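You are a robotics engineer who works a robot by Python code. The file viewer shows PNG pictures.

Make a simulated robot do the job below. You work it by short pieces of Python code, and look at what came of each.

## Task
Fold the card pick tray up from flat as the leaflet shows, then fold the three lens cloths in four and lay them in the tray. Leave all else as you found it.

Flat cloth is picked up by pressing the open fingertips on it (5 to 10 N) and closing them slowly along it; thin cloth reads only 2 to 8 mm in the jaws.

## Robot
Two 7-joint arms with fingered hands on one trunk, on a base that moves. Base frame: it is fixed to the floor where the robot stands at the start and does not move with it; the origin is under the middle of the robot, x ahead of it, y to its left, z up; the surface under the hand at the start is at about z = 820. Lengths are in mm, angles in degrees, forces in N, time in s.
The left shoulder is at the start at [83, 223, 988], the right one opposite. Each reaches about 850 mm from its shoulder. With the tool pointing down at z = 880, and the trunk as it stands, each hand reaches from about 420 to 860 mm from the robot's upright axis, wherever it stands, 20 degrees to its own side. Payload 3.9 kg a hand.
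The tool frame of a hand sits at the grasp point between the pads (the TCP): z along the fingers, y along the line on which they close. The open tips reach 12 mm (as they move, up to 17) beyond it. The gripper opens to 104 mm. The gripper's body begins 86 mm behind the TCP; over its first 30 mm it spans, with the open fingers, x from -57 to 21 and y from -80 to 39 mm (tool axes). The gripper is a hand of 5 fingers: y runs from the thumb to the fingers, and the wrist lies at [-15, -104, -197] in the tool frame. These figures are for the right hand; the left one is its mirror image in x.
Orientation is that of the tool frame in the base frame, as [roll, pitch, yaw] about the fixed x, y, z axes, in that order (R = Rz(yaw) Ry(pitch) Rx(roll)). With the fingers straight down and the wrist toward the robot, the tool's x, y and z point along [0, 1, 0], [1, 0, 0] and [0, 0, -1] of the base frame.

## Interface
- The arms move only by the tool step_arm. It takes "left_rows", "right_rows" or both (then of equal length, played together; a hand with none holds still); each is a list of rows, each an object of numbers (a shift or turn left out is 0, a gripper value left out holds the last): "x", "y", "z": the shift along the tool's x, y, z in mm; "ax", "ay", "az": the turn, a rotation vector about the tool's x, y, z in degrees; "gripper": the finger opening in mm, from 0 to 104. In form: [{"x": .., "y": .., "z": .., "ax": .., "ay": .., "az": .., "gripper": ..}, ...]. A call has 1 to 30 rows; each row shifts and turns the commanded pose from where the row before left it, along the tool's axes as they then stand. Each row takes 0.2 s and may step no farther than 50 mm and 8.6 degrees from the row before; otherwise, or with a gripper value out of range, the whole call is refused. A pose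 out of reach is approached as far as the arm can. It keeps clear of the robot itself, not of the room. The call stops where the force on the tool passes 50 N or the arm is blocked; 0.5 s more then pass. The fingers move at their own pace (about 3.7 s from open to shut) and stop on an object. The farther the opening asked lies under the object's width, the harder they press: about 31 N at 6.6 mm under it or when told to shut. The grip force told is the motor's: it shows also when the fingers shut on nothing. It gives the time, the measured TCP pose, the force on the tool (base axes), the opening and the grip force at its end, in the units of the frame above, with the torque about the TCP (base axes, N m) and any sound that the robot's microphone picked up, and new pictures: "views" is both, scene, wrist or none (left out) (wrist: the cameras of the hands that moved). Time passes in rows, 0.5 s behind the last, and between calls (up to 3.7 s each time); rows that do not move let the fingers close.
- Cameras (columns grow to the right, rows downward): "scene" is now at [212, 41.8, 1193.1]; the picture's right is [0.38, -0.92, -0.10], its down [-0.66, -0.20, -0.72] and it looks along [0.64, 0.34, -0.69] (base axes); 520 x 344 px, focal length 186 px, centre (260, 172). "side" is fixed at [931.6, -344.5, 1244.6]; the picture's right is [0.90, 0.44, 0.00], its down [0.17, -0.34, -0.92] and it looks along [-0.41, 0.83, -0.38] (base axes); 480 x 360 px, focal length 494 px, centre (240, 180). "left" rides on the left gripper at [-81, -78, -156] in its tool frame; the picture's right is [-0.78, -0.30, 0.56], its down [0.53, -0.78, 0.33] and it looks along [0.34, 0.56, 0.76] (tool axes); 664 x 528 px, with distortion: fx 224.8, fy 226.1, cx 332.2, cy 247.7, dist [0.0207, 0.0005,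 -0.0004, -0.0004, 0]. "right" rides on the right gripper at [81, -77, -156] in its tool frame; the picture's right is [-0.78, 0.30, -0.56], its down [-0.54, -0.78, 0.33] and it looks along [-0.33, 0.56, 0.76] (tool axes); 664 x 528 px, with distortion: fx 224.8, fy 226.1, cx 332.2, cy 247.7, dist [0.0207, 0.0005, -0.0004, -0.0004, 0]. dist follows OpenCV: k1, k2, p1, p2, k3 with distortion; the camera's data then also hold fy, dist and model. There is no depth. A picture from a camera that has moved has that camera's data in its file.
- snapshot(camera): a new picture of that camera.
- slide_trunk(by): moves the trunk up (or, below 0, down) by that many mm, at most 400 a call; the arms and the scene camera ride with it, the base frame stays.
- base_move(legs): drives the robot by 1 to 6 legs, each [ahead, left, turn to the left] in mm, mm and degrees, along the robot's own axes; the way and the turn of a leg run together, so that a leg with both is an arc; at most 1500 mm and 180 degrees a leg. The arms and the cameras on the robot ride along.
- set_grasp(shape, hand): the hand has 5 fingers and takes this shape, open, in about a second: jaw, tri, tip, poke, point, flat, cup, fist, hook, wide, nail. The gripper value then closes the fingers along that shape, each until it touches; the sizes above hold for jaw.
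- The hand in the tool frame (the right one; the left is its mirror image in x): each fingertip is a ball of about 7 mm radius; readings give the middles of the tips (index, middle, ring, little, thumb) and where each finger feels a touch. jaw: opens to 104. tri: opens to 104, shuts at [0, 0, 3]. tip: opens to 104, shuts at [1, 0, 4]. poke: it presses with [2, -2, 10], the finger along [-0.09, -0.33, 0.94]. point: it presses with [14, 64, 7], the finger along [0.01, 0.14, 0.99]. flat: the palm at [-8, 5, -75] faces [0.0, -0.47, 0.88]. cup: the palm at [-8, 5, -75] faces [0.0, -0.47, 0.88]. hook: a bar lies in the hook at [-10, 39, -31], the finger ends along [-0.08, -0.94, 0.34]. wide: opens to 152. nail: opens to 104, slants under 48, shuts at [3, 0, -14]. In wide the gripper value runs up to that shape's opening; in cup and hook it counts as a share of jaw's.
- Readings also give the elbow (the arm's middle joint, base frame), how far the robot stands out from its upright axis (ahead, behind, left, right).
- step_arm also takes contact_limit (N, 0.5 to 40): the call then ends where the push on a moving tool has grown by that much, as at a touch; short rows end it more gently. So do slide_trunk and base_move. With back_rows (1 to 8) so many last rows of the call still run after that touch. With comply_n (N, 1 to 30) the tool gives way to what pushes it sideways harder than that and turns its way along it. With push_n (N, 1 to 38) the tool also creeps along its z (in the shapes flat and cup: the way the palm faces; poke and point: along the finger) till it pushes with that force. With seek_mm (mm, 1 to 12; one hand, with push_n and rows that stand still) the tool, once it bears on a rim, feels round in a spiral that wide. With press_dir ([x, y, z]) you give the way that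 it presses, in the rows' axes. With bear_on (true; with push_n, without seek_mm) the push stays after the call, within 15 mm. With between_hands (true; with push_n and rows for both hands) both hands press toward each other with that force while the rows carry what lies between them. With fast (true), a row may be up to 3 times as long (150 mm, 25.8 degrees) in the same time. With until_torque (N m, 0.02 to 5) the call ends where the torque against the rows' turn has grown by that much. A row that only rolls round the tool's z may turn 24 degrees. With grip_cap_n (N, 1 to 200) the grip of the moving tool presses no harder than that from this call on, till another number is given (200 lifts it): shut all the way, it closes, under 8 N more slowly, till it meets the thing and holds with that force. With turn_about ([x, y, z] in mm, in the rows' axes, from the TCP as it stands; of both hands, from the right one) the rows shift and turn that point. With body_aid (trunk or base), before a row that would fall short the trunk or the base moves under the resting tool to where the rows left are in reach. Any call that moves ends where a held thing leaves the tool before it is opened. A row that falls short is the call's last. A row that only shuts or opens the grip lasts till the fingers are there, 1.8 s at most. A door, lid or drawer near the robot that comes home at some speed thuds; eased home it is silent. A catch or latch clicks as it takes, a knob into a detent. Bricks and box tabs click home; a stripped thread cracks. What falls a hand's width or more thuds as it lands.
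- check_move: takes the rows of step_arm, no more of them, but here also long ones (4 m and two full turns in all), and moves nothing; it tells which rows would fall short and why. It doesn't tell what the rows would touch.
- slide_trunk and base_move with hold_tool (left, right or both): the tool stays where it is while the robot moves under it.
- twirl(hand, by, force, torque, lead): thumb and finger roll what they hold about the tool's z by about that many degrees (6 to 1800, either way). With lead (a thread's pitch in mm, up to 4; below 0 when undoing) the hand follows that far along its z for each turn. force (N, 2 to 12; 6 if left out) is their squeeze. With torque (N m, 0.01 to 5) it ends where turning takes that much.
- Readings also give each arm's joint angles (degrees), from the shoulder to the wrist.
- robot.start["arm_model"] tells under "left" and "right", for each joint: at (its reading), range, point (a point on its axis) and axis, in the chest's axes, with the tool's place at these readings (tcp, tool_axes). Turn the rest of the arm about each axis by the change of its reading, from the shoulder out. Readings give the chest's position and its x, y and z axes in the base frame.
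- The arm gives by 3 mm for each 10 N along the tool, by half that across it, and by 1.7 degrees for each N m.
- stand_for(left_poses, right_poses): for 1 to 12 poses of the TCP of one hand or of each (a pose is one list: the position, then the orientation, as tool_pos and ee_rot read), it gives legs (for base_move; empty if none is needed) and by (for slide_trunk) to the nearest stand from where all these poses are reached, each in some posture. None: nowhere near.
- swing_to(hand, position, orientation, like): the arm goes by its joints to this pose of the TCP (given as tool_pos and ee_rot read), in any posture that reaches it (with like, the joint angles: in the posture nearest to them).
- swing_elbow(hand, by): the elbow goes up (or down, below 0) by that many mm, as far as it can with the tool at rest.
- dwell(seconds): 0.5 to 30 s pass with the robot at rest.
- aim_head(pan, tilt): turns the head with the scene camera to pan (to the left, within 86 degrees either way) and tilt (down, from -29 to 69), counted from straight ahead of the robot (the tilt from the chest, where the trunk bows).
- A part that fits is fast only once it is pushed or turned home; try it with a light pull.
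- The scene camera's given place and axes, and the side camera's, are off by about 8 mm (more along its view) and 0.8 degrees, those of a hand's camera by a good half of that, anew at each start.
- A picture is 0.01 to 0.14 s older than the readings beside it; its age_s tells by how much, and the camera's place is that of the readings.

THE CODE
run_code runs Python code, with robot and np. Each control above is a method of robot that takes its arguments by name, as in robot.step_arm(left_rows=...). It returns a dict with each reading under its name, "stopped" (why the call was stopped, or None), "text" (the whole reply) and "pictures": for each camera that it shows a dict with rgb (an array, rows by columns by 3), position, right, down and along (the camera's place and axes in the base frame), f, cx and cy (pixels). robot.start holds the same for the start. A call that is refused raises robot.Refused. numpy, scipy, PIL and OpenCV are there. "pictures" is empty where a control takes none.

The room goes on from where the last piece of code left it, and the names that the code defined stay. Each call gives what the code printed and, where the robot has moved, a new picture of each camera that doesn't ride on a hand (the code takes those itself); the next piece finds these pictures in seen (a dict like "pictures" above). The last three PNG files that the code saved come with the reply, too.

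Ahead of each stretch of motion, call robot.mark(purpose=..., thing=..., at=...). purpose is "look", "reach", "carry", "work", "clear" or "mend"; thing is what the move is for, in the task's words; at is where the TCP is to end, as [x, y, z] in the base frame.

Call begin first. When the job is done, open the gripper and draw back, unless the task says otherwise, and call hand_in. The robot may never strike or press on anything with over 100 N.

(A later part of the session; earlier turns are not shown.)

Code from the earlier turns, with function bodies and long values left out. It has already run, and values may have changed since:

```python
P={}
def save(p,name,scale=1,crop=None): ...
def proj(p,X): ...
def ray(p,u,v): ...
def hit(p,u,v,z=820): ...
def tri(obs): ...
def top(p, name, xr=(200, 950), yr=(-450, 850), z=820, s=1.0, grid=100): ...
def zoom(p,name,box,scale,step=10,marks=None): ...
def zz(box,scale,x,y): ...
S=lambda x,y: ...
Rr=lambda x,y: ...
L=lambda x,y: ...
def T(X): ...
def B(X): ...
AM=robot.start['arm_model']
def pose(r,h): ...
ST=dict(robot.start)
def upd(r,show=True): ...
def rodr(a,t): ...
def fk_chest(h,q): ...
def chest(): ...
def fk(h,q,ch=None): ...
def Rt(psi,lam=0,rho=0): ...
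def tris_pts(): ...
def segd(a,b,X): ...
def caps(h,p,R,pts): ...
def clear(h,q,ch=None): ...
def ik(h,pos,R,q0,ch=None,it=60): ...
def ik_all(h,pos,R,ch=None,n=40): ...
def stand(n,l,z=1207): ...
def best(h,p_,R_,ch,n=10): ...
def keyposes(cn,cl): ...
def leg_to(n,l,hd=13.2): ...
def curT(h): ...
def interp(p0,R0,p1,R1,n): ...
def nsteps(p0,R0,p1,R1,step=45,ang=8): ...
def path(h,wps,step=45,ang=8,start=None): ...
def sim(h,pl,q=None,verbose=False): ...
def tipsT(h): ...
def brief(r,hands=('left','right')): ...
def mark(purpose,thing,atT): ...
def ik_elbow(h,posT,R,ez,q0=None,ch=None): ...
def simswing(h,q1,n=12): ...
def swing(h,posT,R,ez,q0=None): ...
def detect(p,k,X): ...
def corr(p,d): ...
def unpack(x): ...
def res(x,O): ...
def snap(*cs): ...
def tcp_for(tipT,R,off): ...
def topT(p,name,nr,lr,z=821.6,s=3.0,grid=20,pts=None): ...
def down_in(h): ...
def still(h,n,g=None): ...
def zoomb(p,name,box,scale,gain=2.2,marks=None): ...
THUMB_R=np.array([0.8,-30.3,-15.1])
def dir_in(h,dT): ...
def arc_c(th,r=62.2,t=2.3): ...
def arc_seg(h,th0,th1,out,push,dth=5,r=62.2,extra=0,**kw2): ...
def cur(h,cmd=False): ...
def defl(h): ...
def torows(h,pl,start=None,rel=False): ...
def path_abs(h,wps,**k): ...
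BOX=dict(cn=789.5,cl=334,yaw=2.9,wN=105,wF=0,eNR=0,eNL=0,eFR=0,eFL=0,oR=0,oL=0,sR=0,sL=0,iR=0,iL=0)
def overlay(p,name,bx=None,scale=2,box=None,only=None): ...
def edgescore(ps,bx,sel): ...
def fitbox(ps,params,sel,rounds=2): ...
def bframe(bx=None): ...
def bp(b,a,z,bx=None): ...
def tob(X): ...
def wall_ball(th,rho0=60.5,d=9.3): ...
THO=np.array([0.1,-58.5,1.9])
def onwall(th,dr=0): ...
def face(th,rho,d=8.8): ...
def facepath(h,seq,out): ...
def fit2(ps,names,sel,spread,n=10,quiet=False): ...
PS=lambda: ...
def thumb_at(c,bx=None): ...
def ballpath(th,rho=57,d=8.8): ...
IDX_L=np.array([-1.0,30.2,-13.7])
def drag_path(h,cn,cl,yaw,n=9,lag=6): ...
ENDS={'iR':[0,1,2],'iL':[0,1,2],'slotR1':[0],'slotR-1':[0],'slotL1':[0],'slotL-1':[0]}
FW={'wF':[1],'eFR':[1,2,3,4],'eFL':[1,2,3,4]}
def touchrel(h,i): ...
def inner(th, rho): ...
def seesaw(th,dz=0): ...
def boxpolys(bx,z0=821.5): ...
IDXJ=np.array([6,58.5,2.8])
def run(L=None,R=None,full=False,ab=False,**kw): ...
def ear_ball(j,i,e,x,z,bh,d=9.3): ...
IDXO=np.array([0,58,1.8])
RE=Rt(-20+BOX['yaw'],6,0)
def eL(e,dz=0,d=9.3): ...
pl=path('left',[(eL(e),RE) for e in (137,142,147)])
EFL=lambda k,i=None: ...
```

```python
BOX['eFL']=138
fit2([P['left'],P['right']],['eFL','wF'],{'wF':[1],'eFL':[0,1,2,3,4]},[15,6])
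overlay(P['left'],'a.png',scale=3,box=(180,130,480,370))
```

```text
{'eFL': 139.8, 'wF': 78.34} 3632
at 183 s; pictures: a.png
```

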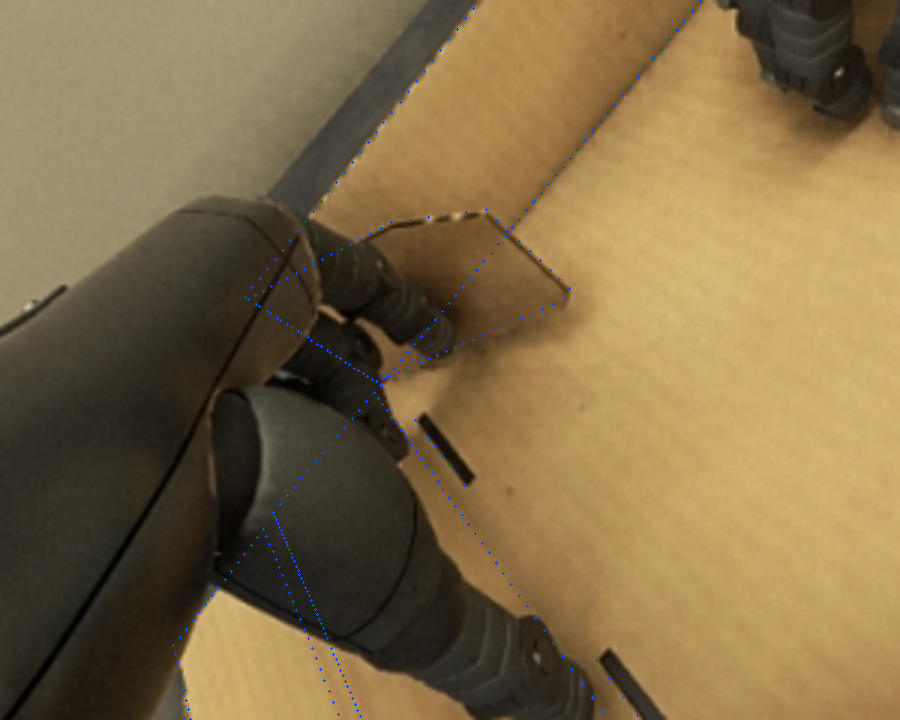

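```python
def hand_pts(h,p,R,g=104):
    m=1 if h=='right' else -1
    L=[(6,59,3),(-11,59,4),(-28,60,0),(-43,57,-19),(0,-60,2),(6,62,-25),(-28,64,-25),(6,55,-55),(-28,55,-55),(-43,50,-55),(0,-58,-40),(0,20,-85),(-40,20,-85)]
    return np.array([T(p+R@np.array([m*x,y,z],float)) for x,y,z in L])
def hh(h,pl):
    o='left' if h=='right' else 'right'; A=hand_pts(o,*cur(o))
    return round(min(np.linalg.norm(hand_pts(h,p,R)[:,None]-A[None],axis=2).min() for p,R,g in pl))
yw=BOX['yaw']
for psi,lam,rho in((-60,25,0),(-50,25,0),(-70,25,0),(-60,30,0),(-50,25,15),(-50,25,-15),(-40,25,-15),(-40,25,-25)):
    RN=Rt(psi+yw,lam,rho); print('---',psi,lam,rho)
    for nm,X in(('out',bp(-148,135,48)),('wall',bp(-108,135,42)),('e0',ear_ball(-1,1,5,62,36,100)),('e140',ear_ball(-1,1,140,46,32,101))):
        t=tcp_for(X,RN,THO); pl=path('left',[(t,RN)]); 
        import io,contextlib
        with contextlib.redirect_stdout(io.StringIO()): q=sim('left',pl)
        print(nm,clear('left',q),np.round(q).astype(int).tolist(),'idx',tob(T(B(t)+RN@IDXO)),hh('left',pl[-1:]))
```

```text
--- -60 25 0
out (-23, 'cam') [54, 59, -80, 117, 53, -17, 12] idx [-95.3  43.5  97.3] 121
wall (-19, 'cam') [61, 56, -86, 109, 68, -14, -2] idx [-55.3  43.6  91.3] 99
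e0 (7, 'cam') [60, 61, -86, 106, 102, -12, -36] idx [-51.1  90.7  85.3] 137
e140 (31, 'cam') [63, 45, -87, 97, 72, -15, -4] idx [-11.6  -1.2  81.3] 39
--- -50 25 0
out (-24, 'cam') [43, 58, -69, 121, 29, -26, 34] idx [-80.2  54.1  97.3] 123
wall (-19, 'cam') [48, 55, -72, 113, 38, -23, 27] idx [-40.3  54.1  91.3] 100
e0 (-14, 'cam') [52, 61, -77, 111, 49, -15, 18] idx [-36.1 101.1  85.3] 141
e140 (17, 'cam') [53, 44, -74, 101, 40, -24, 24] idx [ 3.4  9.4 81.3] 47
--- -70 25 0
out (-25, 'cam') [61, 59, -87, 113, 96, -16, -32] idx [-112.    35.7   97.3] 121
wall (-10, 'cam') [57, 54, -78, 104, 105, -22, -44] idx [-71.9  35.8  91.3] 97
e0 (27, 'cam') [50, 59, -70, 102, 116, -28, -58] idx [-67.8  82.9  85.3] 136
e140 (36, 'cam') [58, 43, -77, 93, 104, -25, -43] idx [-28.3  -9.   81.3] 38
--- -60 30 0
out (-19, 'cam') [53, 61, -82, 117, 46, -9, 17] idx [-97.7  47.6 106.3] 129
wall (-21, 'cam') [66, 57, -95, 109, 63, -3, 5] idx [-57.7  47.7 100.3] 106
e0 (14, 'cam') [90, 58, -128, 106, 66, 14, 10] idx [-53.5  94.7  94.3] 143
e140 (29, 'cam') [68, 46, -96, 98, 67, -3, 3] idx [-14.    2.8  90.3] 47
--- -50 25 15
out (-46, 'wrist') [39, 54, -69, 127, 3, -43, 45] idx [-80.3  54.1  97.3] 122
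wall (-25, 'wrist') [43, 51, -69, 119, 8, -38, 41] idx [-40.3  54.1  91.3] 99
e0 (-19, 'cam') [40, 58, -67, 118, 10, -30, 40] idx [-36.1 101.2  85.3] 141
e140 (-4, 'fore') [47, 41, -71, 108, 10, -38, 39] idx [ 3.4  9.4 81.3] 46
--- -50 25 -15
out (-22, 'cam') [56, 60, -82, 112, 85, -13, -7] idx [-80.2  54.1  97.3] 121
wall (-4, 'cam') [53, 55, -75, 103, 100, -18, -23] idx [-40.2  54.1  91.3] 101
e0 (29, 'cam') [46, 58, -66, 100, 114, -24, -40] idx [-36.  101.2  85.3] 142
e140 (44, 'cam') [55, 44, -74, 91, 98, -21, -22] idx [ 3.5  9.4 81.3] 47
--- -40 25 -15
out (-22, 'cam') [43, 59, -69, 116, 44, -19, 33] idx [-67.1  67.1  97.3] 125
wall (-10, 'cam') [50, 56, -74, 108, 57, -16, 22] idx [-27.2  67.1  91.3] 108
e0 (9, 'cam') [59, 62, -86, 105, 89, -8, -6] idx [-23.  114.2  85.3] 151
e140 (40, 'cam') [54, 45, -75, 97, 59, -17, 19] idx [16.6 22.4 81.3] 62
--- -40 25 -25
out (-23, 'cam') [52, 60, -79, 110, 98, -10, -12] idx [-67.1  67.1  97.3] 126
wall (6, 'cam') [47, 55, -68, 100, 107, -18, -23] idx [-27.1  67.1  91.3] 109
e0 (42, 'cam') [39, 57, -59, 97, 119, -25, -38] idx [-23.  114.2  85.3] 152
e140 (50, 'cam') [50, 44, -68, 89, 102, -21, -21] idx [16.6 22.4 81.3] 62
at 183 s; pictures: none, as the robot has not moved
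```

```python
import io,contextlib
def qsim(h,pl,q=None):
    q=np.array(ST[h+'_joint angles'] if q is None else q,float); worst=(999,''); lo,hi=np.array(AM[h]['range']).T; emax=0; mm=999
    off=cur(h)[0]-fk(h,ST[h+'_joint angles'])[0]
    for a,b,g in pl:
        q,e=ik(h,a-off,b,q); c=clear(h,q); emax=max(emax,e); mm=min(mm,np.minimum(q-lo,hi-q).min())
        if c[0]<worst[0]: worst=c
    return q,worst,clear(h,q),round(emax,1),round(mm)
for psi in(-30,-45,-60,-75,-90):
  for lam,rho in((20,-15),(20,-30),(10,-25),(25,0),(30,-20)):
    RN=Rt(psi+yw,lam,rho); X=bp(-143,172,50)
    t=tcp_for(X,RN,THO); q,w,c,e,m=qsim('left',path('left',[(eL(80),RE),(t,RN)]))
    zz=T(RN[:,2]); Bv,Av=bframe()[1:]
    print(psi,lam,rho,c,w,e,m,np.round(q).astype(int).tolist(),'idx',tob(T(B(t)+RN@IDXO)),'z dir b,a',np.round([zz@Bv,zz@Av],2))
print(np.array(AM['left']['range']).tolist())
```

```text
-30 20 -15 (-26, 'cam') (-26, 'cam') 0.0 26 [39, 63, -62, 118, 38, -27, 44] idx [-48.2 117.2  90. ] z dir b,a [ 0.17 -0.41]
-30 20 -30 (7, 'cam') (-4, 'cam') 0.1 35 [47, 65, -72, 109, 96, -13, -2] idx [-48.3 117.3  90. ] z dir b,a [ 0.05 -0.61]
-30 10 -25 (-10, 'cam') (-10, 'cam') 0.0 35 [46, 61, -66, 109, 72, -29, 22] idx [-43.7 114.7  70.4] z dir b,a [-0.03 -0.4 ]
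-30 25 0 (-23, 'cam') (-23, 'cam') 0.1 18 [33, 60, -60, 126, 7, -42, 59] idx [-51.6 119.1  99.3] z dir b,a [ 0.38 -0.23]
-30 30 -20 (-16, 'cam') (-24, 'cam') 0.1 27 [30, 65, -58, 117, 29, -10, 49] idx [-55.7 121.5 108.3] z dir b,a [ 0.26 -0.52]
-45 20 -15 (-16, 'cam') (-24, 'cam') 0.2 32 [52, 63, -75, 112, 80, -20, 1] idx [-65.7  94.5  90. ] z dir b,a [ 0.07 -0.41]
-45 20 -30 (28, 'cam') (5, 'cam') 0.2 40 [41, 58, -59, 100, 118, -33, -32] idx [-65.6  94.5  90. ] z dir b,a [-0.15 -0.59]
-45 10 -25 (6, 'cam') (0, 'cam') 0.1 40 [49, 57, -66, 102, 98, -37, -9] idx [-61.9  90.8  70.4] z dir b,a [-0.23 -0.38]
-45 25 0 (-22, 'cam') (-27, 'cam') 0.0 22 [40, 63, -65, 122, 26, -25, 38] idx [-68.4  97.3  99.3] z dir b,a [ 0.28 -0.32]
-45 30 -20 (9, 'cam') (-12, 'cam') 0.1 34 [37, 64, -62, 109, 122, -16, -45] idx [-71.7 100.6 108.3] z dir b,a [ 0.05 -0.61]
-60 20 -15 (6, 'cam') (-11, 'cam') 0.1 38 [49, 59, -67, 105, 110, -33, -36] idx [-88.3  77.2  90. ] z dir b,a [-0.03 -0.4 ]
-60 20 -30 (46, 'cam') (13, 'cam') 0.2 40 [44, 52, -58, 92, 124, -50, -44] idx [-88.3  77.3  90. ] z dir b,a [-0.24 -0.48]
-60 10 -25 (21, 'cam') (8, 'cam') 0.1 42 [50, 52, -64, 95, 109, -50, -28] idx [-85.8  72.7  70.4] z dir b,a [-0.33 -0.37]
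-60 25 0 (-17, 'cam') (-25, 'cam') 0.1 28 [60, 65, -87, 116, 72, -12, -6] idx [-90.2  80.6  99.3] z dir b,a [ 0.18 -0.31]
-60 30 -20 (36, 'cam') (-1, 'cam') 0.2 34 [37, 58, -56, 100, 130, -37, -58] idx [-92.6  84.7 108.3] z dir b,a [-0.05 -0.6 ]
-75 20 -15 (27, 'cam') (1, 'cam') 0.1 40 [49, 54, -64, 98, 119, -49, -52] idx [-114.8   66.3   90. ] z dir b,a [-0.13 -0.39]
-75 20 -30 (63, 'cam') (18, 'cam') 0.2 38 [48, 46, -59, 83, 126, -66, -53] idx [-114.7   66.3   90. ] z dir b,a [-0.43 -0.37]
-75 10 -25 (34, 'cam') (13, 'cam') 0.2 42 [53, 46, -65, 89, 115, -63, -41] idx [-113.4   61.2   70.4] z dir b,a [-0.32 -0.28]
-75 25 0 (9, 'cam') (-17, 'cam') 0.1 34 [50, 62, -72, 109, 116, -28, -57] idx [-115.8   70.1   99.3] z dir b,a [ 0.07 -0.41]
-75 30 -20 (59, 'cam') (7, 'cam') 0.1 32 [42, 52, -56, 91, 132, -55, -65] idx [-117.    74.7  108.3] z dir b,a [-0.25 -0.58]
-90 20 -15 (47, 'cam') (7, 'cam') 0.1 41 [52, 48, -64, 90, 122, -64, -63] idx [-143.1   62.5   90. ] z dir b,a [-0.22 -0.28]
-90 20 -30 (78, 'cam') (21, 'cam') 0.2 35 [53, 40, -62, 75, 127, -80, -60] idx [-143.    62.6   90. ] z dir b,a [-0.52 -0.26]
-90 10 -25 (46, 'cam') (16, 'cam') 0.1 40 [56, 41, -66, 82, 117, -75, -52] idx [-143.1   57.3   70.4] z dir b,a [-0.41 -0.17]
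-90 25 0 (37, 'cam') (-8, 'cam') 0.2 38 [48, 57, -65, 102, 124, -46, -72] idx [-143.1   66.4   99.3] z dir b,a [-0.03 -0.4 ]
-90 30 -20 (81, 'cam') (13, 'cam') 0.1 32 [47, 46, -58, 83, 132, -72, -71] idx [-143.1   71.1  108.3] z dir b,a [-0.34 -0.47]
[[-66.0, 170.0], [-23.0, 147.0], [-147.0, 147.0], [2.0, 144.0], [-164.0, 164.0], [-115.0, 115.0], [-172.0, 172.0]]
at 183 s; pictures: none, as the robot has not moved
```

```python
RN=Rt(-80+yw,25,-10)
R1=Rt(-22+yw,14,-4); R2=Rt(-48+yw,25,-14)
w=[(eL(125),RE),(eL(100),RE),(eL(78),RE),
   (tcp_for(bp(-68,203,48),R1,THO),R1),(tcp_for(bp(-92,222,72),R2,THO),R2),(tcp_for(bp(-140,200,70),RN,THO),RN),(tcp_for(bp(-143,178,48),RN,THO),RN)]
pl=path('left',w); print(qsim('left',pl),len(pl))
for p,R,g in pl: print(tob(T(p+R@THO)),tob(T(p+R@IDXO)))
```

```text
(array([ 45.85397047,  55.76193844, -61.75394157,  98.36386015,
       124.45734974, -48.37003967, -64.00218535]), (10, 'cam'), (42, 'cam'), np.float64(0.1), 36) 15
[-54.1 139.3  20.9] [ 54.8 100.   33.2]
[-62.  159.1  21.5] [ 46.9 119.8  33.8]
[-61.3 179.3  22. ] [ 47.6 140.   34.3]
[-64.7 191.3  35. ] [ 42.3 150.1  55.3]
[-68. 203.  48.] [ 36.7 160.6  76.3]
[-73.7 207.6  53.1] [ 26.  156.3  85. ]
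[-78.7 212.   58. ] [ 14.7 152.4  93.9]
[-83.5 215.8  62.8] [  3.  148.9 102.9]
[-87.9 219.1  67.4] [ -9.  146.  112.1]
[-92.  221.9  72. ] [-21.4 143.5 121.3]
[-104.7  217.7   71.3] [-45.8 130.4 121. ]
[-116.9  212.7   70.7] [-70.8 118.  120.6]
[-128.6  206.8   70.3] [-96.1 106.6 120. ]
[-140.1  200.    70. ] [-121.8   96.   119.3]
[-143.  178.   48.] [-124.8   74.    97.3]
at 183 s; pictures: none, as the robot has not moved
```

```python
def prof(h,pl):
    q=np.array(ST[h+'_joint angles'],float); off=cur(h)[0]-fk(h,ST[h+'_joint angles'])[0]; o=[]
    for a,b,g in pl:
        q,e=ik(h,a-off,b,q); c=clear(h,q); o.append(f"{c[0]}{c[1][0]}"+(f"!{e:.0f}" if e>1 else ''))
    print(' '.join(o),np.round(q).astype(int).tolist()); return q
prof('left',pl)
R1=Rt(-26+yw,14,-12); R2=Rt(-55+yw,25,-20)
w=[(eL(125),RE),(eL(100),RE),(eL(80),Rt(-20+yw,6,-3)),
   (tcp_for(bp(-56,205,48),R1,THO),R1),(tcp_for(bp(-82,232,70),R2,THO),R2),(tcp_for(bp(-140,205,70),RN,THO),RN),(tcp_for(bp(-143,178,48),RN,THO),RN)]
pl=path('left',w); prof('left',pl)
for p,R,g in pl: print(tob(T(p+R@THO)),tob(T(p+R@IDXO)))
```

```text
34f 38f 48f 50w 30c 15c 10c 21c 39c 55c 57c 59c 61c 62c 42c [46, 56, -62, 98, 124, -48, -64]
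34f 38f 55f 52c 40c 38c 48c 65c 81c 97c 86c 76c 67c 42c [42, 54, -56, 98, 121, -51, -62]
[-54.1 139.3  20.9] [ 54.8 100.   33.2]
[-62.  159.1  21.5] [ 46.9 119.8  33.8]
[-61.6 177.5  21.9] [ 47.3 137.8  34.2]
[-59.  191.5  35. ] [ 46.5 146.4  55.1]
[-56. 205.  48.] [ 45.5 155.4  76.3]
[-62.1 211.4  52.7] [ 33.1 152.4  84.7]
[-67.8 217.4  57.2] [ 20.  149.8  93.2]
[-72.8 222.9  61.6] [  6.6 147.8 101.8]
[-77.6 227.7  65.8] [ -7.2 146.4 110.6]
[-81.9 232.   70. ] [-21.4 145.5 119.4]
[-101.7  223.8   69.6] [-54.6 129.9 119.8]
[-121.   214.8   69.6] [-88.  115.  119.7]
[-140.1  205.    70. ] [-121.8  101.   119.3]
[-143.  178.   48.] [-124.8   74.    97.3]
at 183 s; pictures: none, as the robot has not moved
```

```python
mark('reach','card pick tray: near-left ear',w[-1][0])
r=run(L=pl)
snap('left','side','right')
BOX['eFL']=80
fit2([P['left'],P['right'],P['side']],['eFL','wF','wN'],{'wF':[1],'wN':[1],'eFL':[0,1,2,3,4],'eNL':[1,2,3],'eNR':[1,2,3]},[15,6,5])
overlay(P['left'],'a.png',scale=1.5); overlay(P['right'],'b.png',scale=1.5)
```

```text
t 186.5 stopped: None {'right_still pressing with': 24}
  left TCP [504.7 371.5 896.7] F [0.5 1.1 0.1] w 92.8 gf 0.1 idx [-124.    73.2   98.9] thumb [-143.7  179.4   48. ] touch [] q [42, 54, -56, 98, 122, -51, -62] clr (44, 'cam')
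{'eFL': 73.75, 'wF': 77.79, 'wN': 58.77} 12684
at 187 s; pictures: scene, side, a.png, b.png
```

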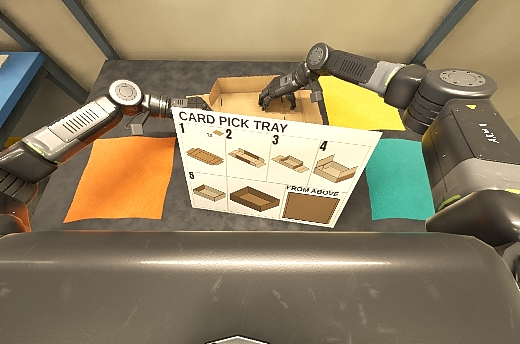

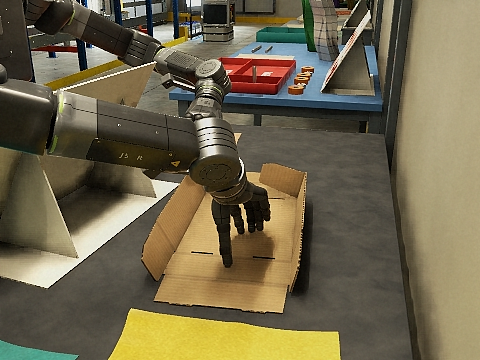

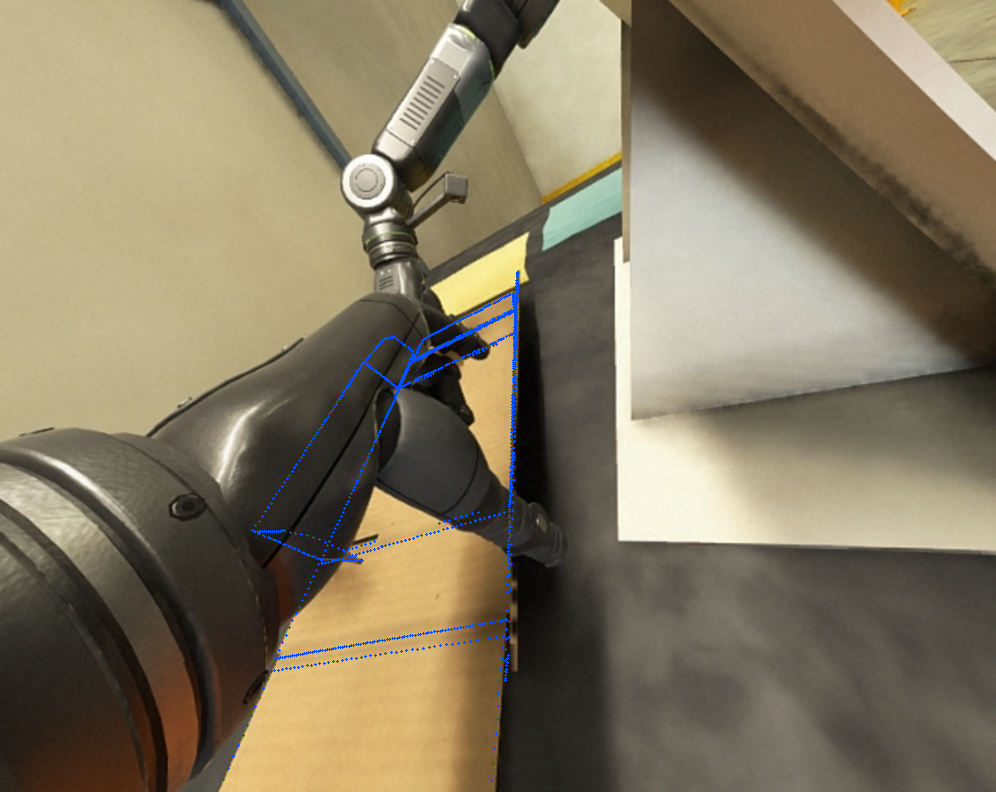

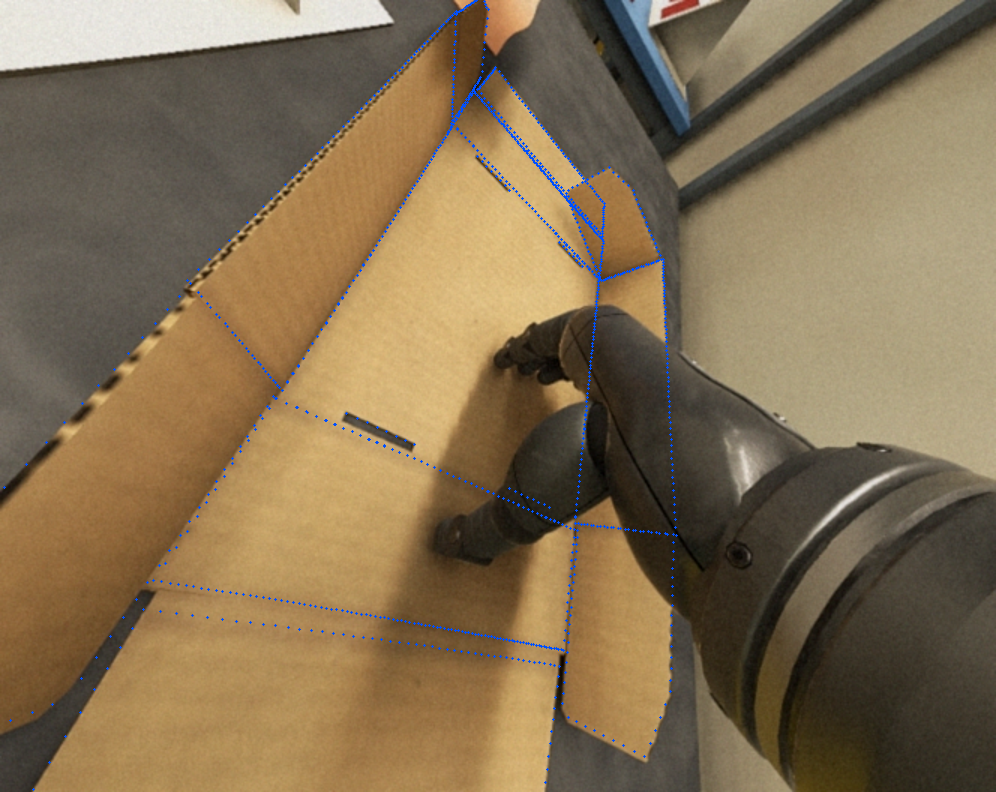

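```python
def eN(e,x,z,bh=101,R=None): R=RN if R is None else R; return (tcp_for(ear_ball(-1,1,e,x,z,bh),R,THO),R)
w=[(tcp_for(bp(-133,168,47),RN,THO),RN),(tcp_for(bp(-121,165,45),RN,THO),RN),(tcp_for(bp(-110,166,43),RN,THO),RN),eN(12,52,42),eN(26,55,40),eN(40,56,39)]
pl=path('left',w); prof('left',pl)
mark('work','card pick tray: near-left ear',w[-1][0])
r=run(L=pl)
snap('left','side','right')
BOX['eNL']=40; BOX['wN']=80
fit2([P['left'],P['right'],P['side']],['eNL','wN'],{'wN':[1],'eNL':[0,1,2,3,4],'eNR':[1,2,3]},[15,15])
overlay(P['left'],'a.png',scale=1.5); overlay(P['right'],'b.png',scale=1.5)
```

```text
38c 42c 51c 63c 74c 81c [49, 44, -57, 80, 121, -58, -67]
t 189.0 stopped: None {'right_still pressing with': 24}
  left TCP [575.5 367.2 887.7] F [-0.8  1.  -0.3] w 97.8 gf 0.2 idx [-53.9  63.1  89.6] thumb [-72.6 170.   39.5] touch [(4, [6.6, -2.8, 4.3])] q [49, 44, -57, 80, 121, -58, -67] clr (81, 'cam')
{'eNL': 43.56, 'wN': 88.69} 5228
at 189 s; pictures: scene, side, a.png, b.png
```

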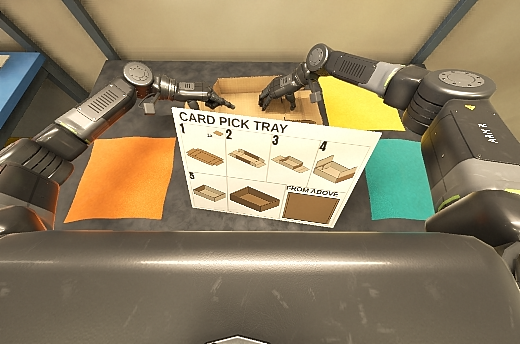

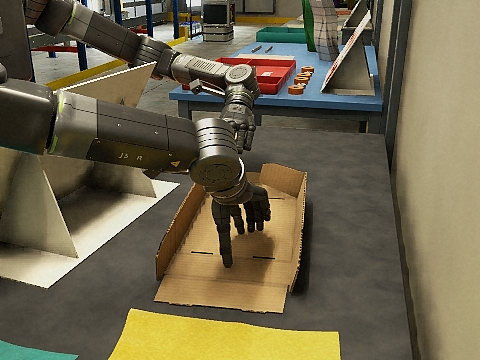

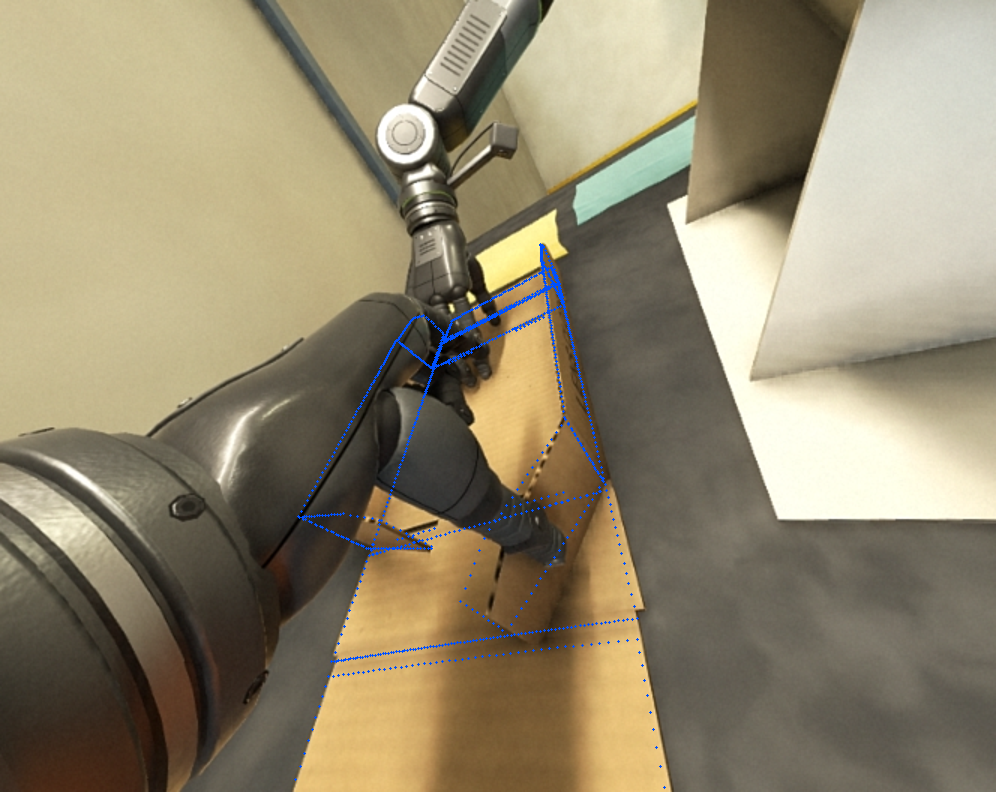

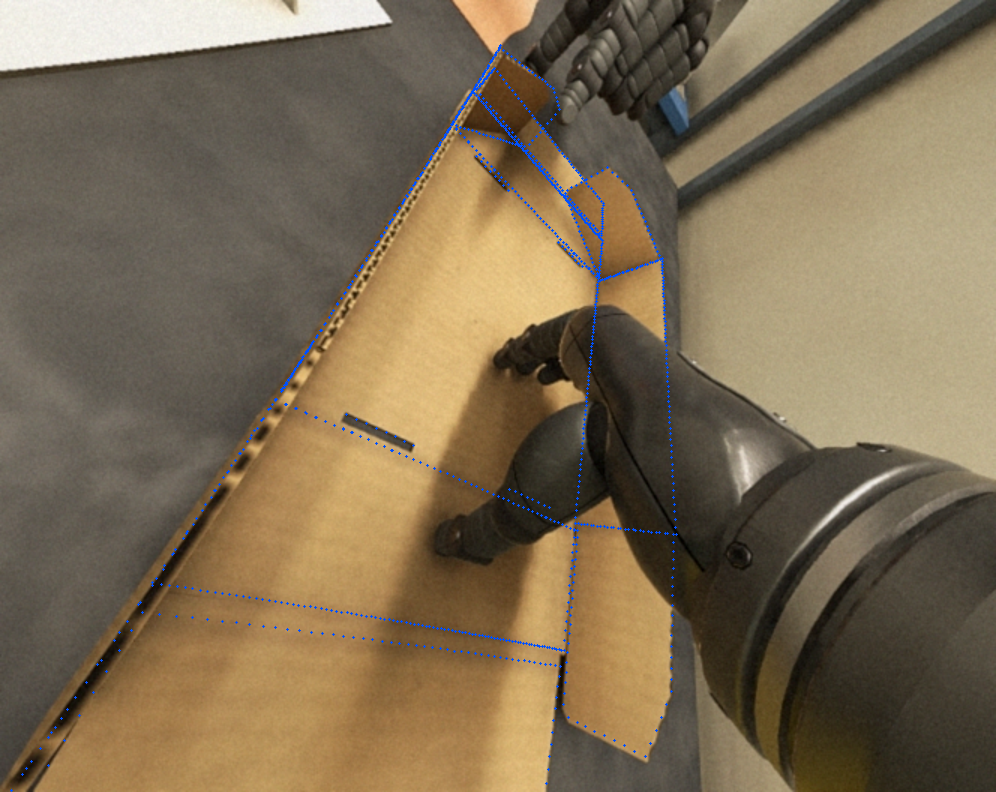

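```python
w=[eN(e,x,z,99) for e,x,z in((55,56,38),(70,56,37),(85,55,36),(100,54,35),(113,53,34),(125,52,34),(136,51,33),(143,50,33))]
pl=path('left',w); prof('left',pl); print(hh('left',pl))
mark('work','card pick tray: near-left ear',w[-1][0])
r=run(L=pl)
snap('left','side','right')
BOX['eNL']=138; BOX['wN']=82
fit2([P['left'],P['right'],P['side']],['eNL','wN'],{'wN':[1],'eNL':[0,1,2,3,4],'eNR':[1,2,3]},[12,10])
overlay(P['left'],'a.png',scale=1.5); overlay(P['right'],'b.png',scale=1.5)
```

```text
88c 89c 87c 84c 79c 74c 69c 65c [52, 33, -61, 76, 116, -53, -61]
29
t 191.3 stopped: None {'right_still pressing with': 24}
  left TCP [593.7 284.6 880.8] F [0.5 1.7 0.4] w 87.6 gf 0.0 idx [-42.5 -20.8  82.6] thumb [-61.   81.6  35.2] touch [(4, [-4.5, -5.0, -1.6])] q [52, 33, -61, 76, 116, -53, -61] clr (65, 'cam')
{'eNL': 140.04, 'wN': 74.0} 5812
at 191 s; pictures: scene, side, a.png, b.png
```

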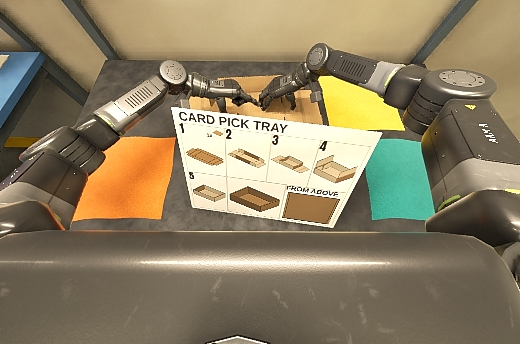

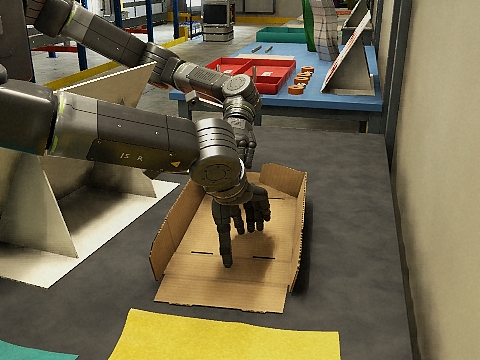

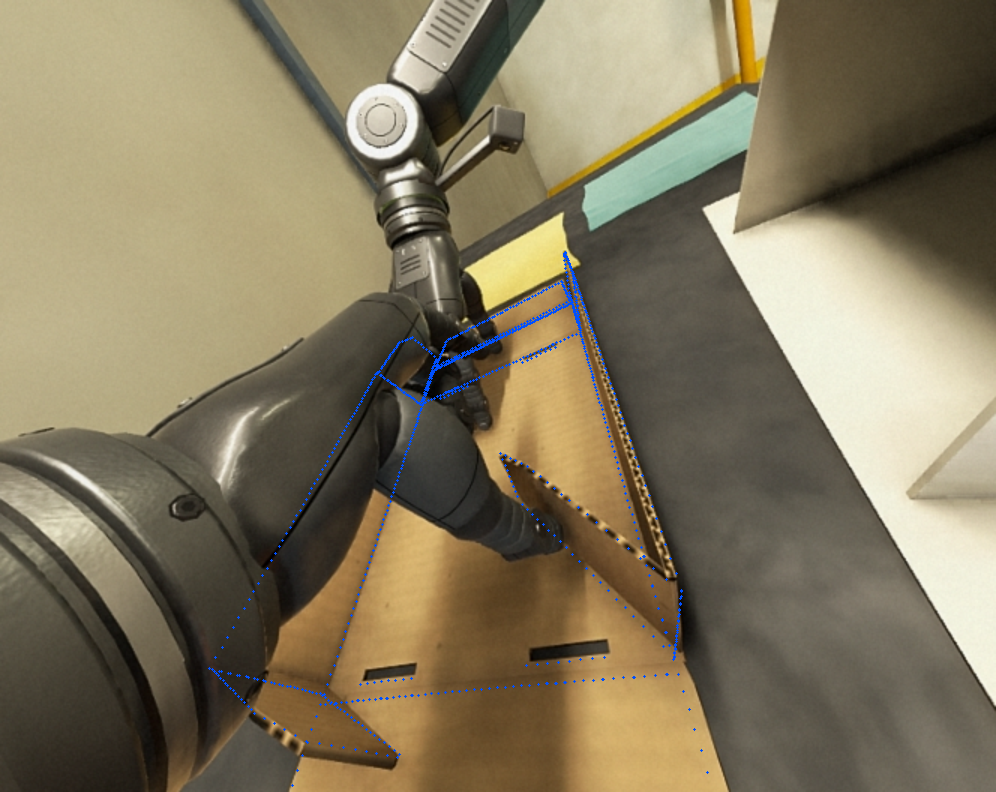

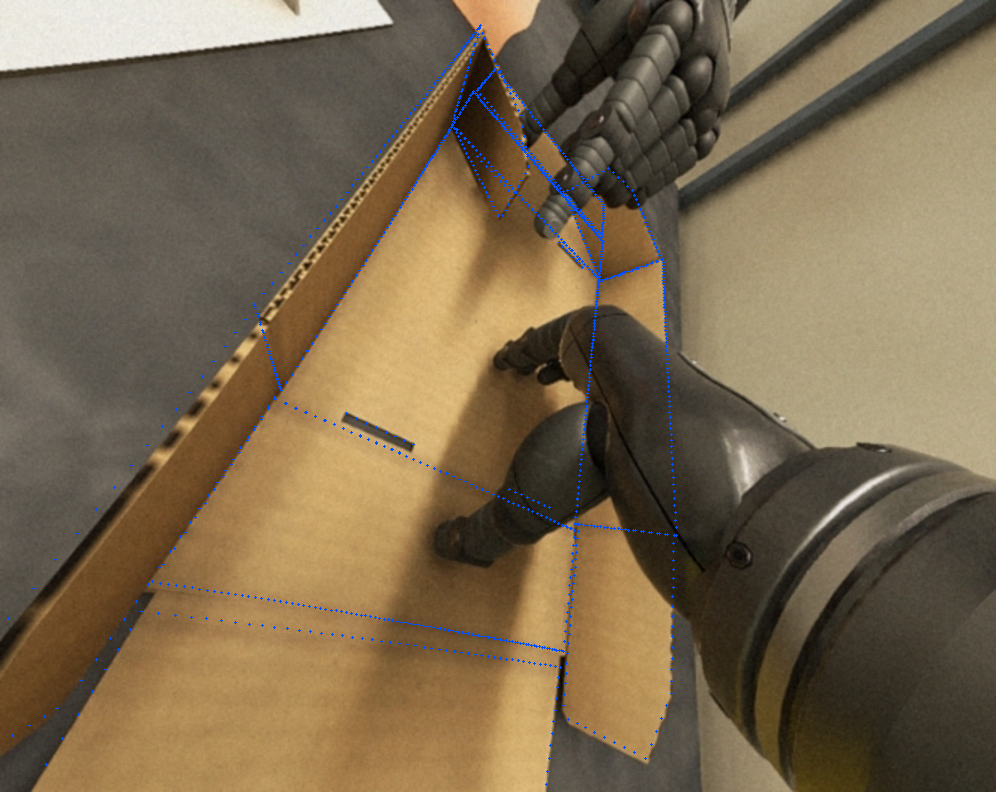

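```python
fit2([P['left'],P['right'],P['side']],['cn','cl','yaw'],ENDS,[4,4,1.5])
yw=BOX['yaw']
THUMB_L=np.array([-0.8,-30.3,-15.1])
for psi in(-50,-60,-120,-130):
    Rn=Rt(psi+yw,7,0); t=tcp_for(bp(0,268,7),Rn,THUMB_L)
    pl=path('left',[(tcp_for(bp(-40,200,55),RN,THO),RN),(t,Rn)]); print(psi,end=' '); prof('left',pl)
q=np.array(ST['left_joint angles'])
for psi in(-90,-75,-105):
  print('psi',psi)
  ws=[(tcp_for(bp(-40,200,55),RN,THO),RN)]
  for a_,z_,lam in((250,30,25),(225,75,42),(180,112,25),(125,128,0),(85,108,-25),(65,70,-30)):
    Rn=Rt(psi+yw,lam,0); ws.append((tcp_for(bp(0,a_,z_),Rn,[0,0,-14]),Rn))
  prof('left',path('left',ws))
```

```text
{'cn': 650.44, 'cl': 251.36, 'yaw': 3.54} 7015
-50 75c 96c 120c 121c 120c 120c 122c 127c [54, 49, -68, 74, 96, -39, -39]
-60 75c 96c 120c 126c 130c 134c 140c [54, 46, -65, 69, 103, -47, -55]
-120 75c 96c 120c 143c 156u 143u 127u 110u 85u [68, 21, -68, 20, 108, -98, -122]
-130 75c 96c 120c 143c 154u 139u 123u 102u 71u 49u!4 [71, 15, -71, 7, 105, -103, -136]
psi -90
75c 96c 120c 156c 165u 148u 145u 141u 137u 154u 163u 158c 137c 120c 106c 97c 93c 89f 77f 64f 33f [79, 12, -86, 56, 84, -79, -43]
psi -75
75c 96c 120c 144c 168c 191u 191u 189u 186u 165c 143c 120c 100c 83c 73c 73c 80c 90c 80f 68f 37f [79, 13, -88, 56, 84, -77, -28]
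psi -105
75c 96c 120c 161u 131u 87u!12 88u!15 87u!18 86u!20 79u!7 103u 121u 127u 126f 117f 106f 95f 84f 72f 60f 30f [78, 11, -85, 55, 84, -81, -58]
at 191 s; pictures: none, as the robot has not moved
```

```python
BOX.update(cn=648.5,cl=254,yaw=4.2); yw=4.2
Rn=Rt(-50+yw,7,0); Rm_=Rt(-68+yw,20,-6)
w=[eN(122,52,34,99),eN(98,54,35,99),eN(74,56,38,99),(tcp_for(bp(-40,195,55),RN,THO),RN),(tcp_for(bp(-22,262,50),Rm_,THO),Rm_,46),(tcp_for(bp(-5,274,13),Rn,THUMB_L),Rn,46,4)]
pl=path('left',w); prof('left',pl)
mark('reach','card pick tray: left end wall',w[-1][0])
r=run(L=pl)
snap('left','side','right')
BOX.update(eNL=74,wN=76)
fit2([P['left']],['cn','cl','yaw'],ENDS,[4,4,1.5])
print(tob(tipsT('left')[4]),ST['left_fingertips'])
overlay(P['left'],'a.png',scale=1.5); overlay(P['right'],'b.png',scale=1.5)
```

```text
76c 85c 89c 102c 116c 126c 138c 132c 127c 123c 122c [54, 52, -68, 77, 95, -38, -37]
t 194.1 stopped: None {'right_still pressing with': 24}
  left TCP [644.9 505.  822. ] F [ 0.2 -0.1 -0.1] w 47.6 gf 0.1 idx [ 31.9 229.1  18.7] thumb [ -7.2 275.   10.6] touch [] q [54, 52, -68, 77, 95, -38, -36] clr (121, 'cam')
{'cn': 647.13, 'cl': 253.12, 'yaw': 4.71} 1653
[ -3.3 275.8  10.6] [[-1.0, 29.5, -14.8], [8.6, -3.6, -47.6], [26.0, -6.8, -55.5], [36.9, -8.8, -62.1], [-1.0, -31.3, -14.0]]
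at 194 s; pictures: scene, side, a.png, b.png
```

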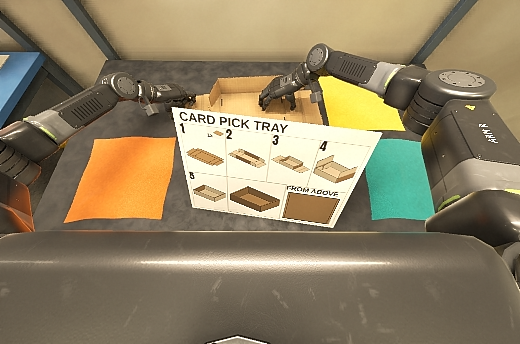

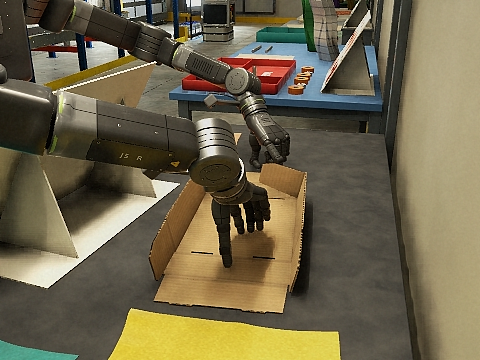

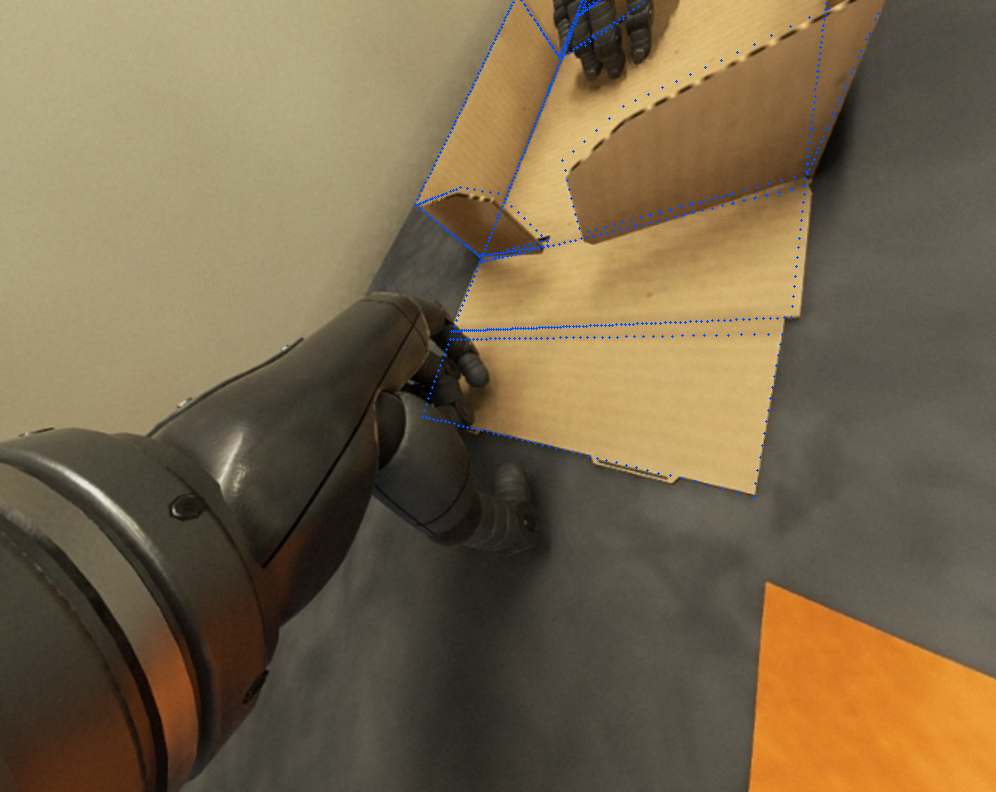

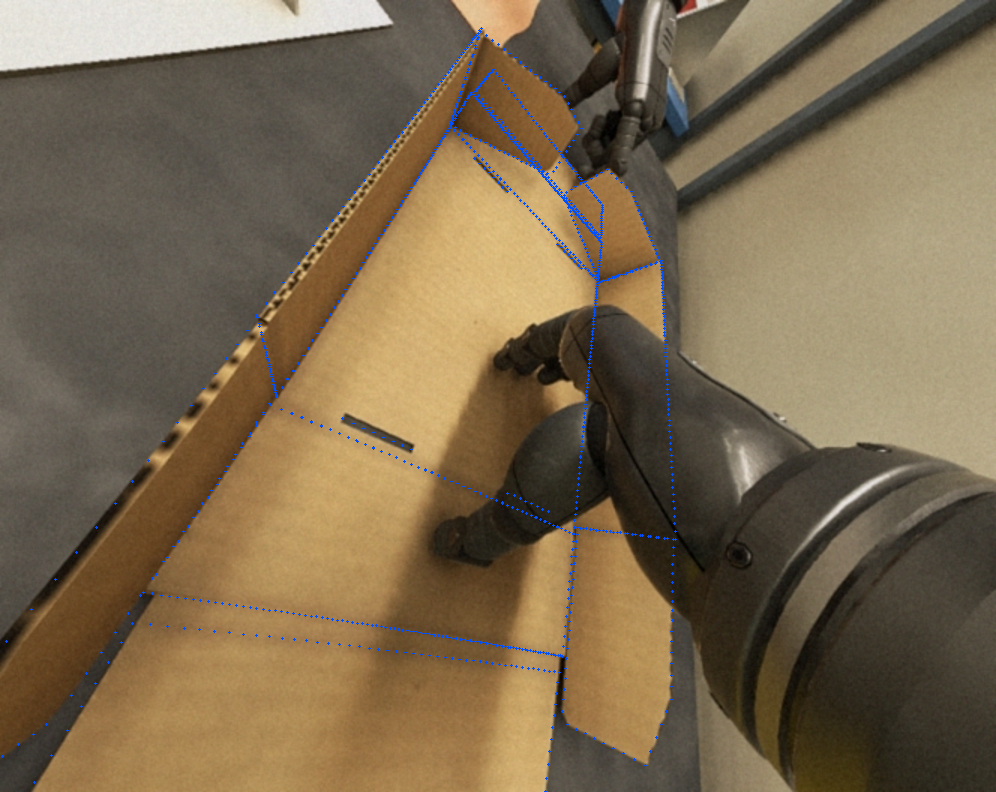

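```python
C,Bv,Av=bframe(); p0=curT('left')
w=[(p0-Av*d,) for d in (1,2,3,5,8,11,14,16,18,19,19)]
mark('work','card pick tray: left end wall',w[-1][0])
r=run(L=path('left',w),push_n=3,press_dir=down_in('left'))
print(ST['left_touch'], T(ST['right_wrist_force']), tob(tipsT('right')[0]))
snap('left'); overlay(P['left'],'a.png',scale=4,box=(270,240,470,400))
```

```text
t 197.0 stopped: None {'right_still pressing with': 24}
  left TCP [646.5 490.7 817.4] F [-2.1  9.1  4. ] w 47.3 gf 0.1 idx [ 35.8 215.   14. ] thumb [ -3.2 262.6   6.5] touch [(4, [0.9, -6.1, -6.7])] q [54, 50, -69, 78, 92, -37, -33] clr (115, 'cam')
[None, None, None, None, [-4.1, -28.3, -7.2]] [ 0.8 -0.9 23.4] [  1.7 -39.3   6.6]
at 197 s; pictures: scene, side, a.png
```

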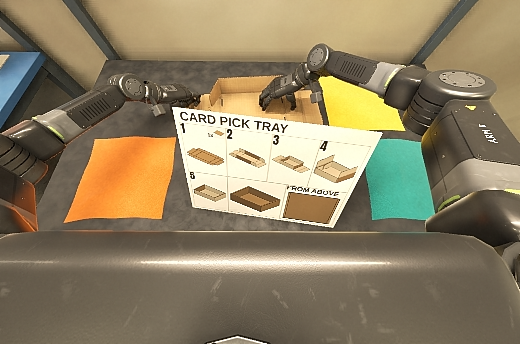

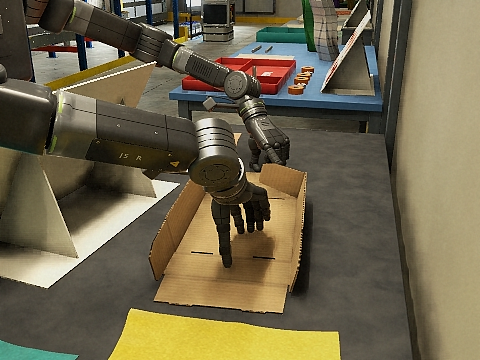

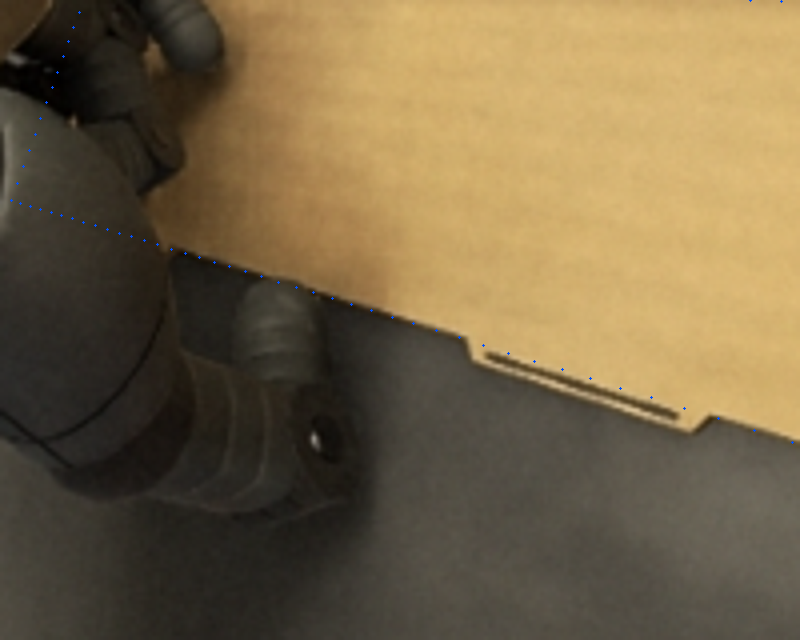

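```python
p0=curT('left')
w=[(p0-Av*d+Bv*s,) for d,s in ((0.5,2),(1,4),(1.5,6),(2,8),(2,10),(2,10))]
r=run(L=path('left',w),push_n=3,press_dir=down_in('left'))
print(ST['left_touch'], T(ST['right_wrist_force']), tipsT('right')[0])
snap('left'); overlay(P['left'],'a.png',scale=4,box=(270,240,470,400))
```

```text
t 200.8 stopped: None {'right_still pressing with': 24}
  left TCP [654.9 488.8 817.3] F [-3.4  8.   2.1] w 45.8 gf 0.1 idx [ 43.9 212.3  13.8] thumb [  4.7 258.2   7.7] touch [(4, [-0.1, -5.5, -8.0])] q [55, 48, -69, 75, 93, -38, -35] clr (120, 'cam')
[None, None, None, None, [-6.0, -28.3, -7.1]] [ 1.7 -3.7 24.8] [653.2 208.6 828.9]
at 201 s; pictures: scene, side, a.png
```

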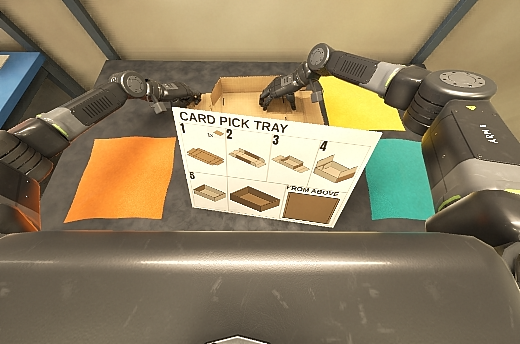

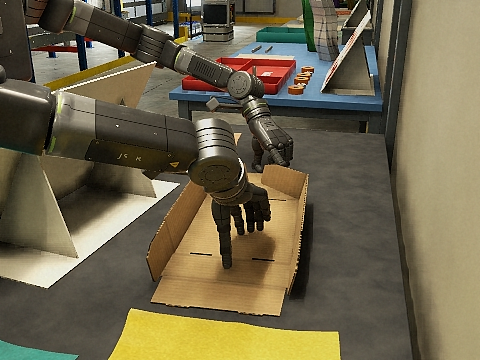

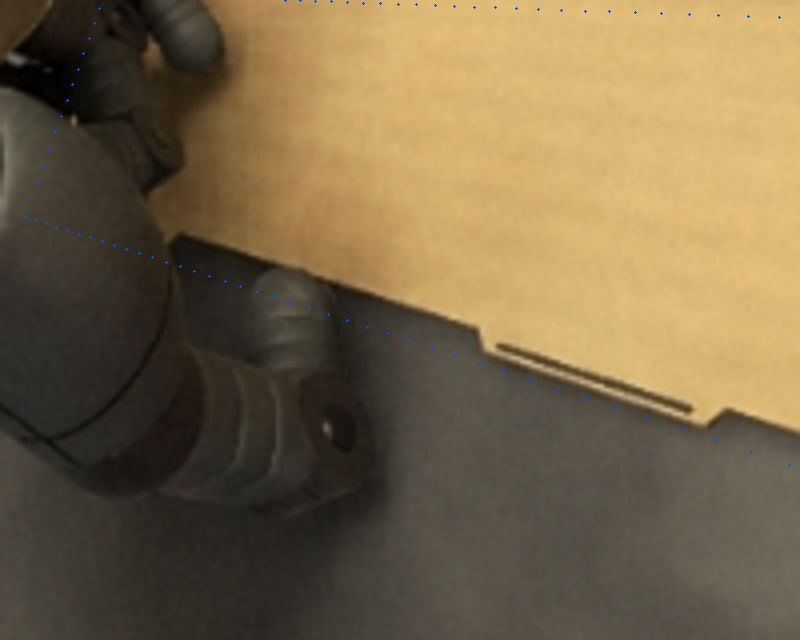

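```python
p0=curT('left')
w=[(p0-Av*d-Bv*s,) for d,s in ((0,0),(0,0),(1,0.5),(2,1),(3,1.5),(4,2),(5,2),(5,2))]
r=run(L=path('left',w),push_n=6,press_dir=down_in('left'))
print(ST['left_touch'],ST['left_fingertips'][4], T(ST['right_wrist_force']), tipsT('right')[0])
snap('left','right'); zoom(P['left'],'a.png',(290,260,450,380),6) if False else overlay(P['left'],'a.png',scale=4,box=(270,240,470,400))
```

```text
t 202.9 stopped: None {'right_still pressing with': 24}
  left TCP [654.8 486.6 817.1] F [-3.8 12.8  6.5] w 46.3 gf 0.1 idx [ 43.8 210.2  13.6] thumb [  6.3 257.1   7.3] touch [(4, [-0.4, -4.5, -8.0])] q [55, 48, -69, 75, 92, -38, -34] clr (119, 'cam')
[None, None, None, None, [-3.2, -28.9, -6.9]] [0.2, -30.9, -15.2] [ 3.1 -4.6 25. ] [653.  209.  828.1]
at 203 s; pictures: scene, side, a.png
```

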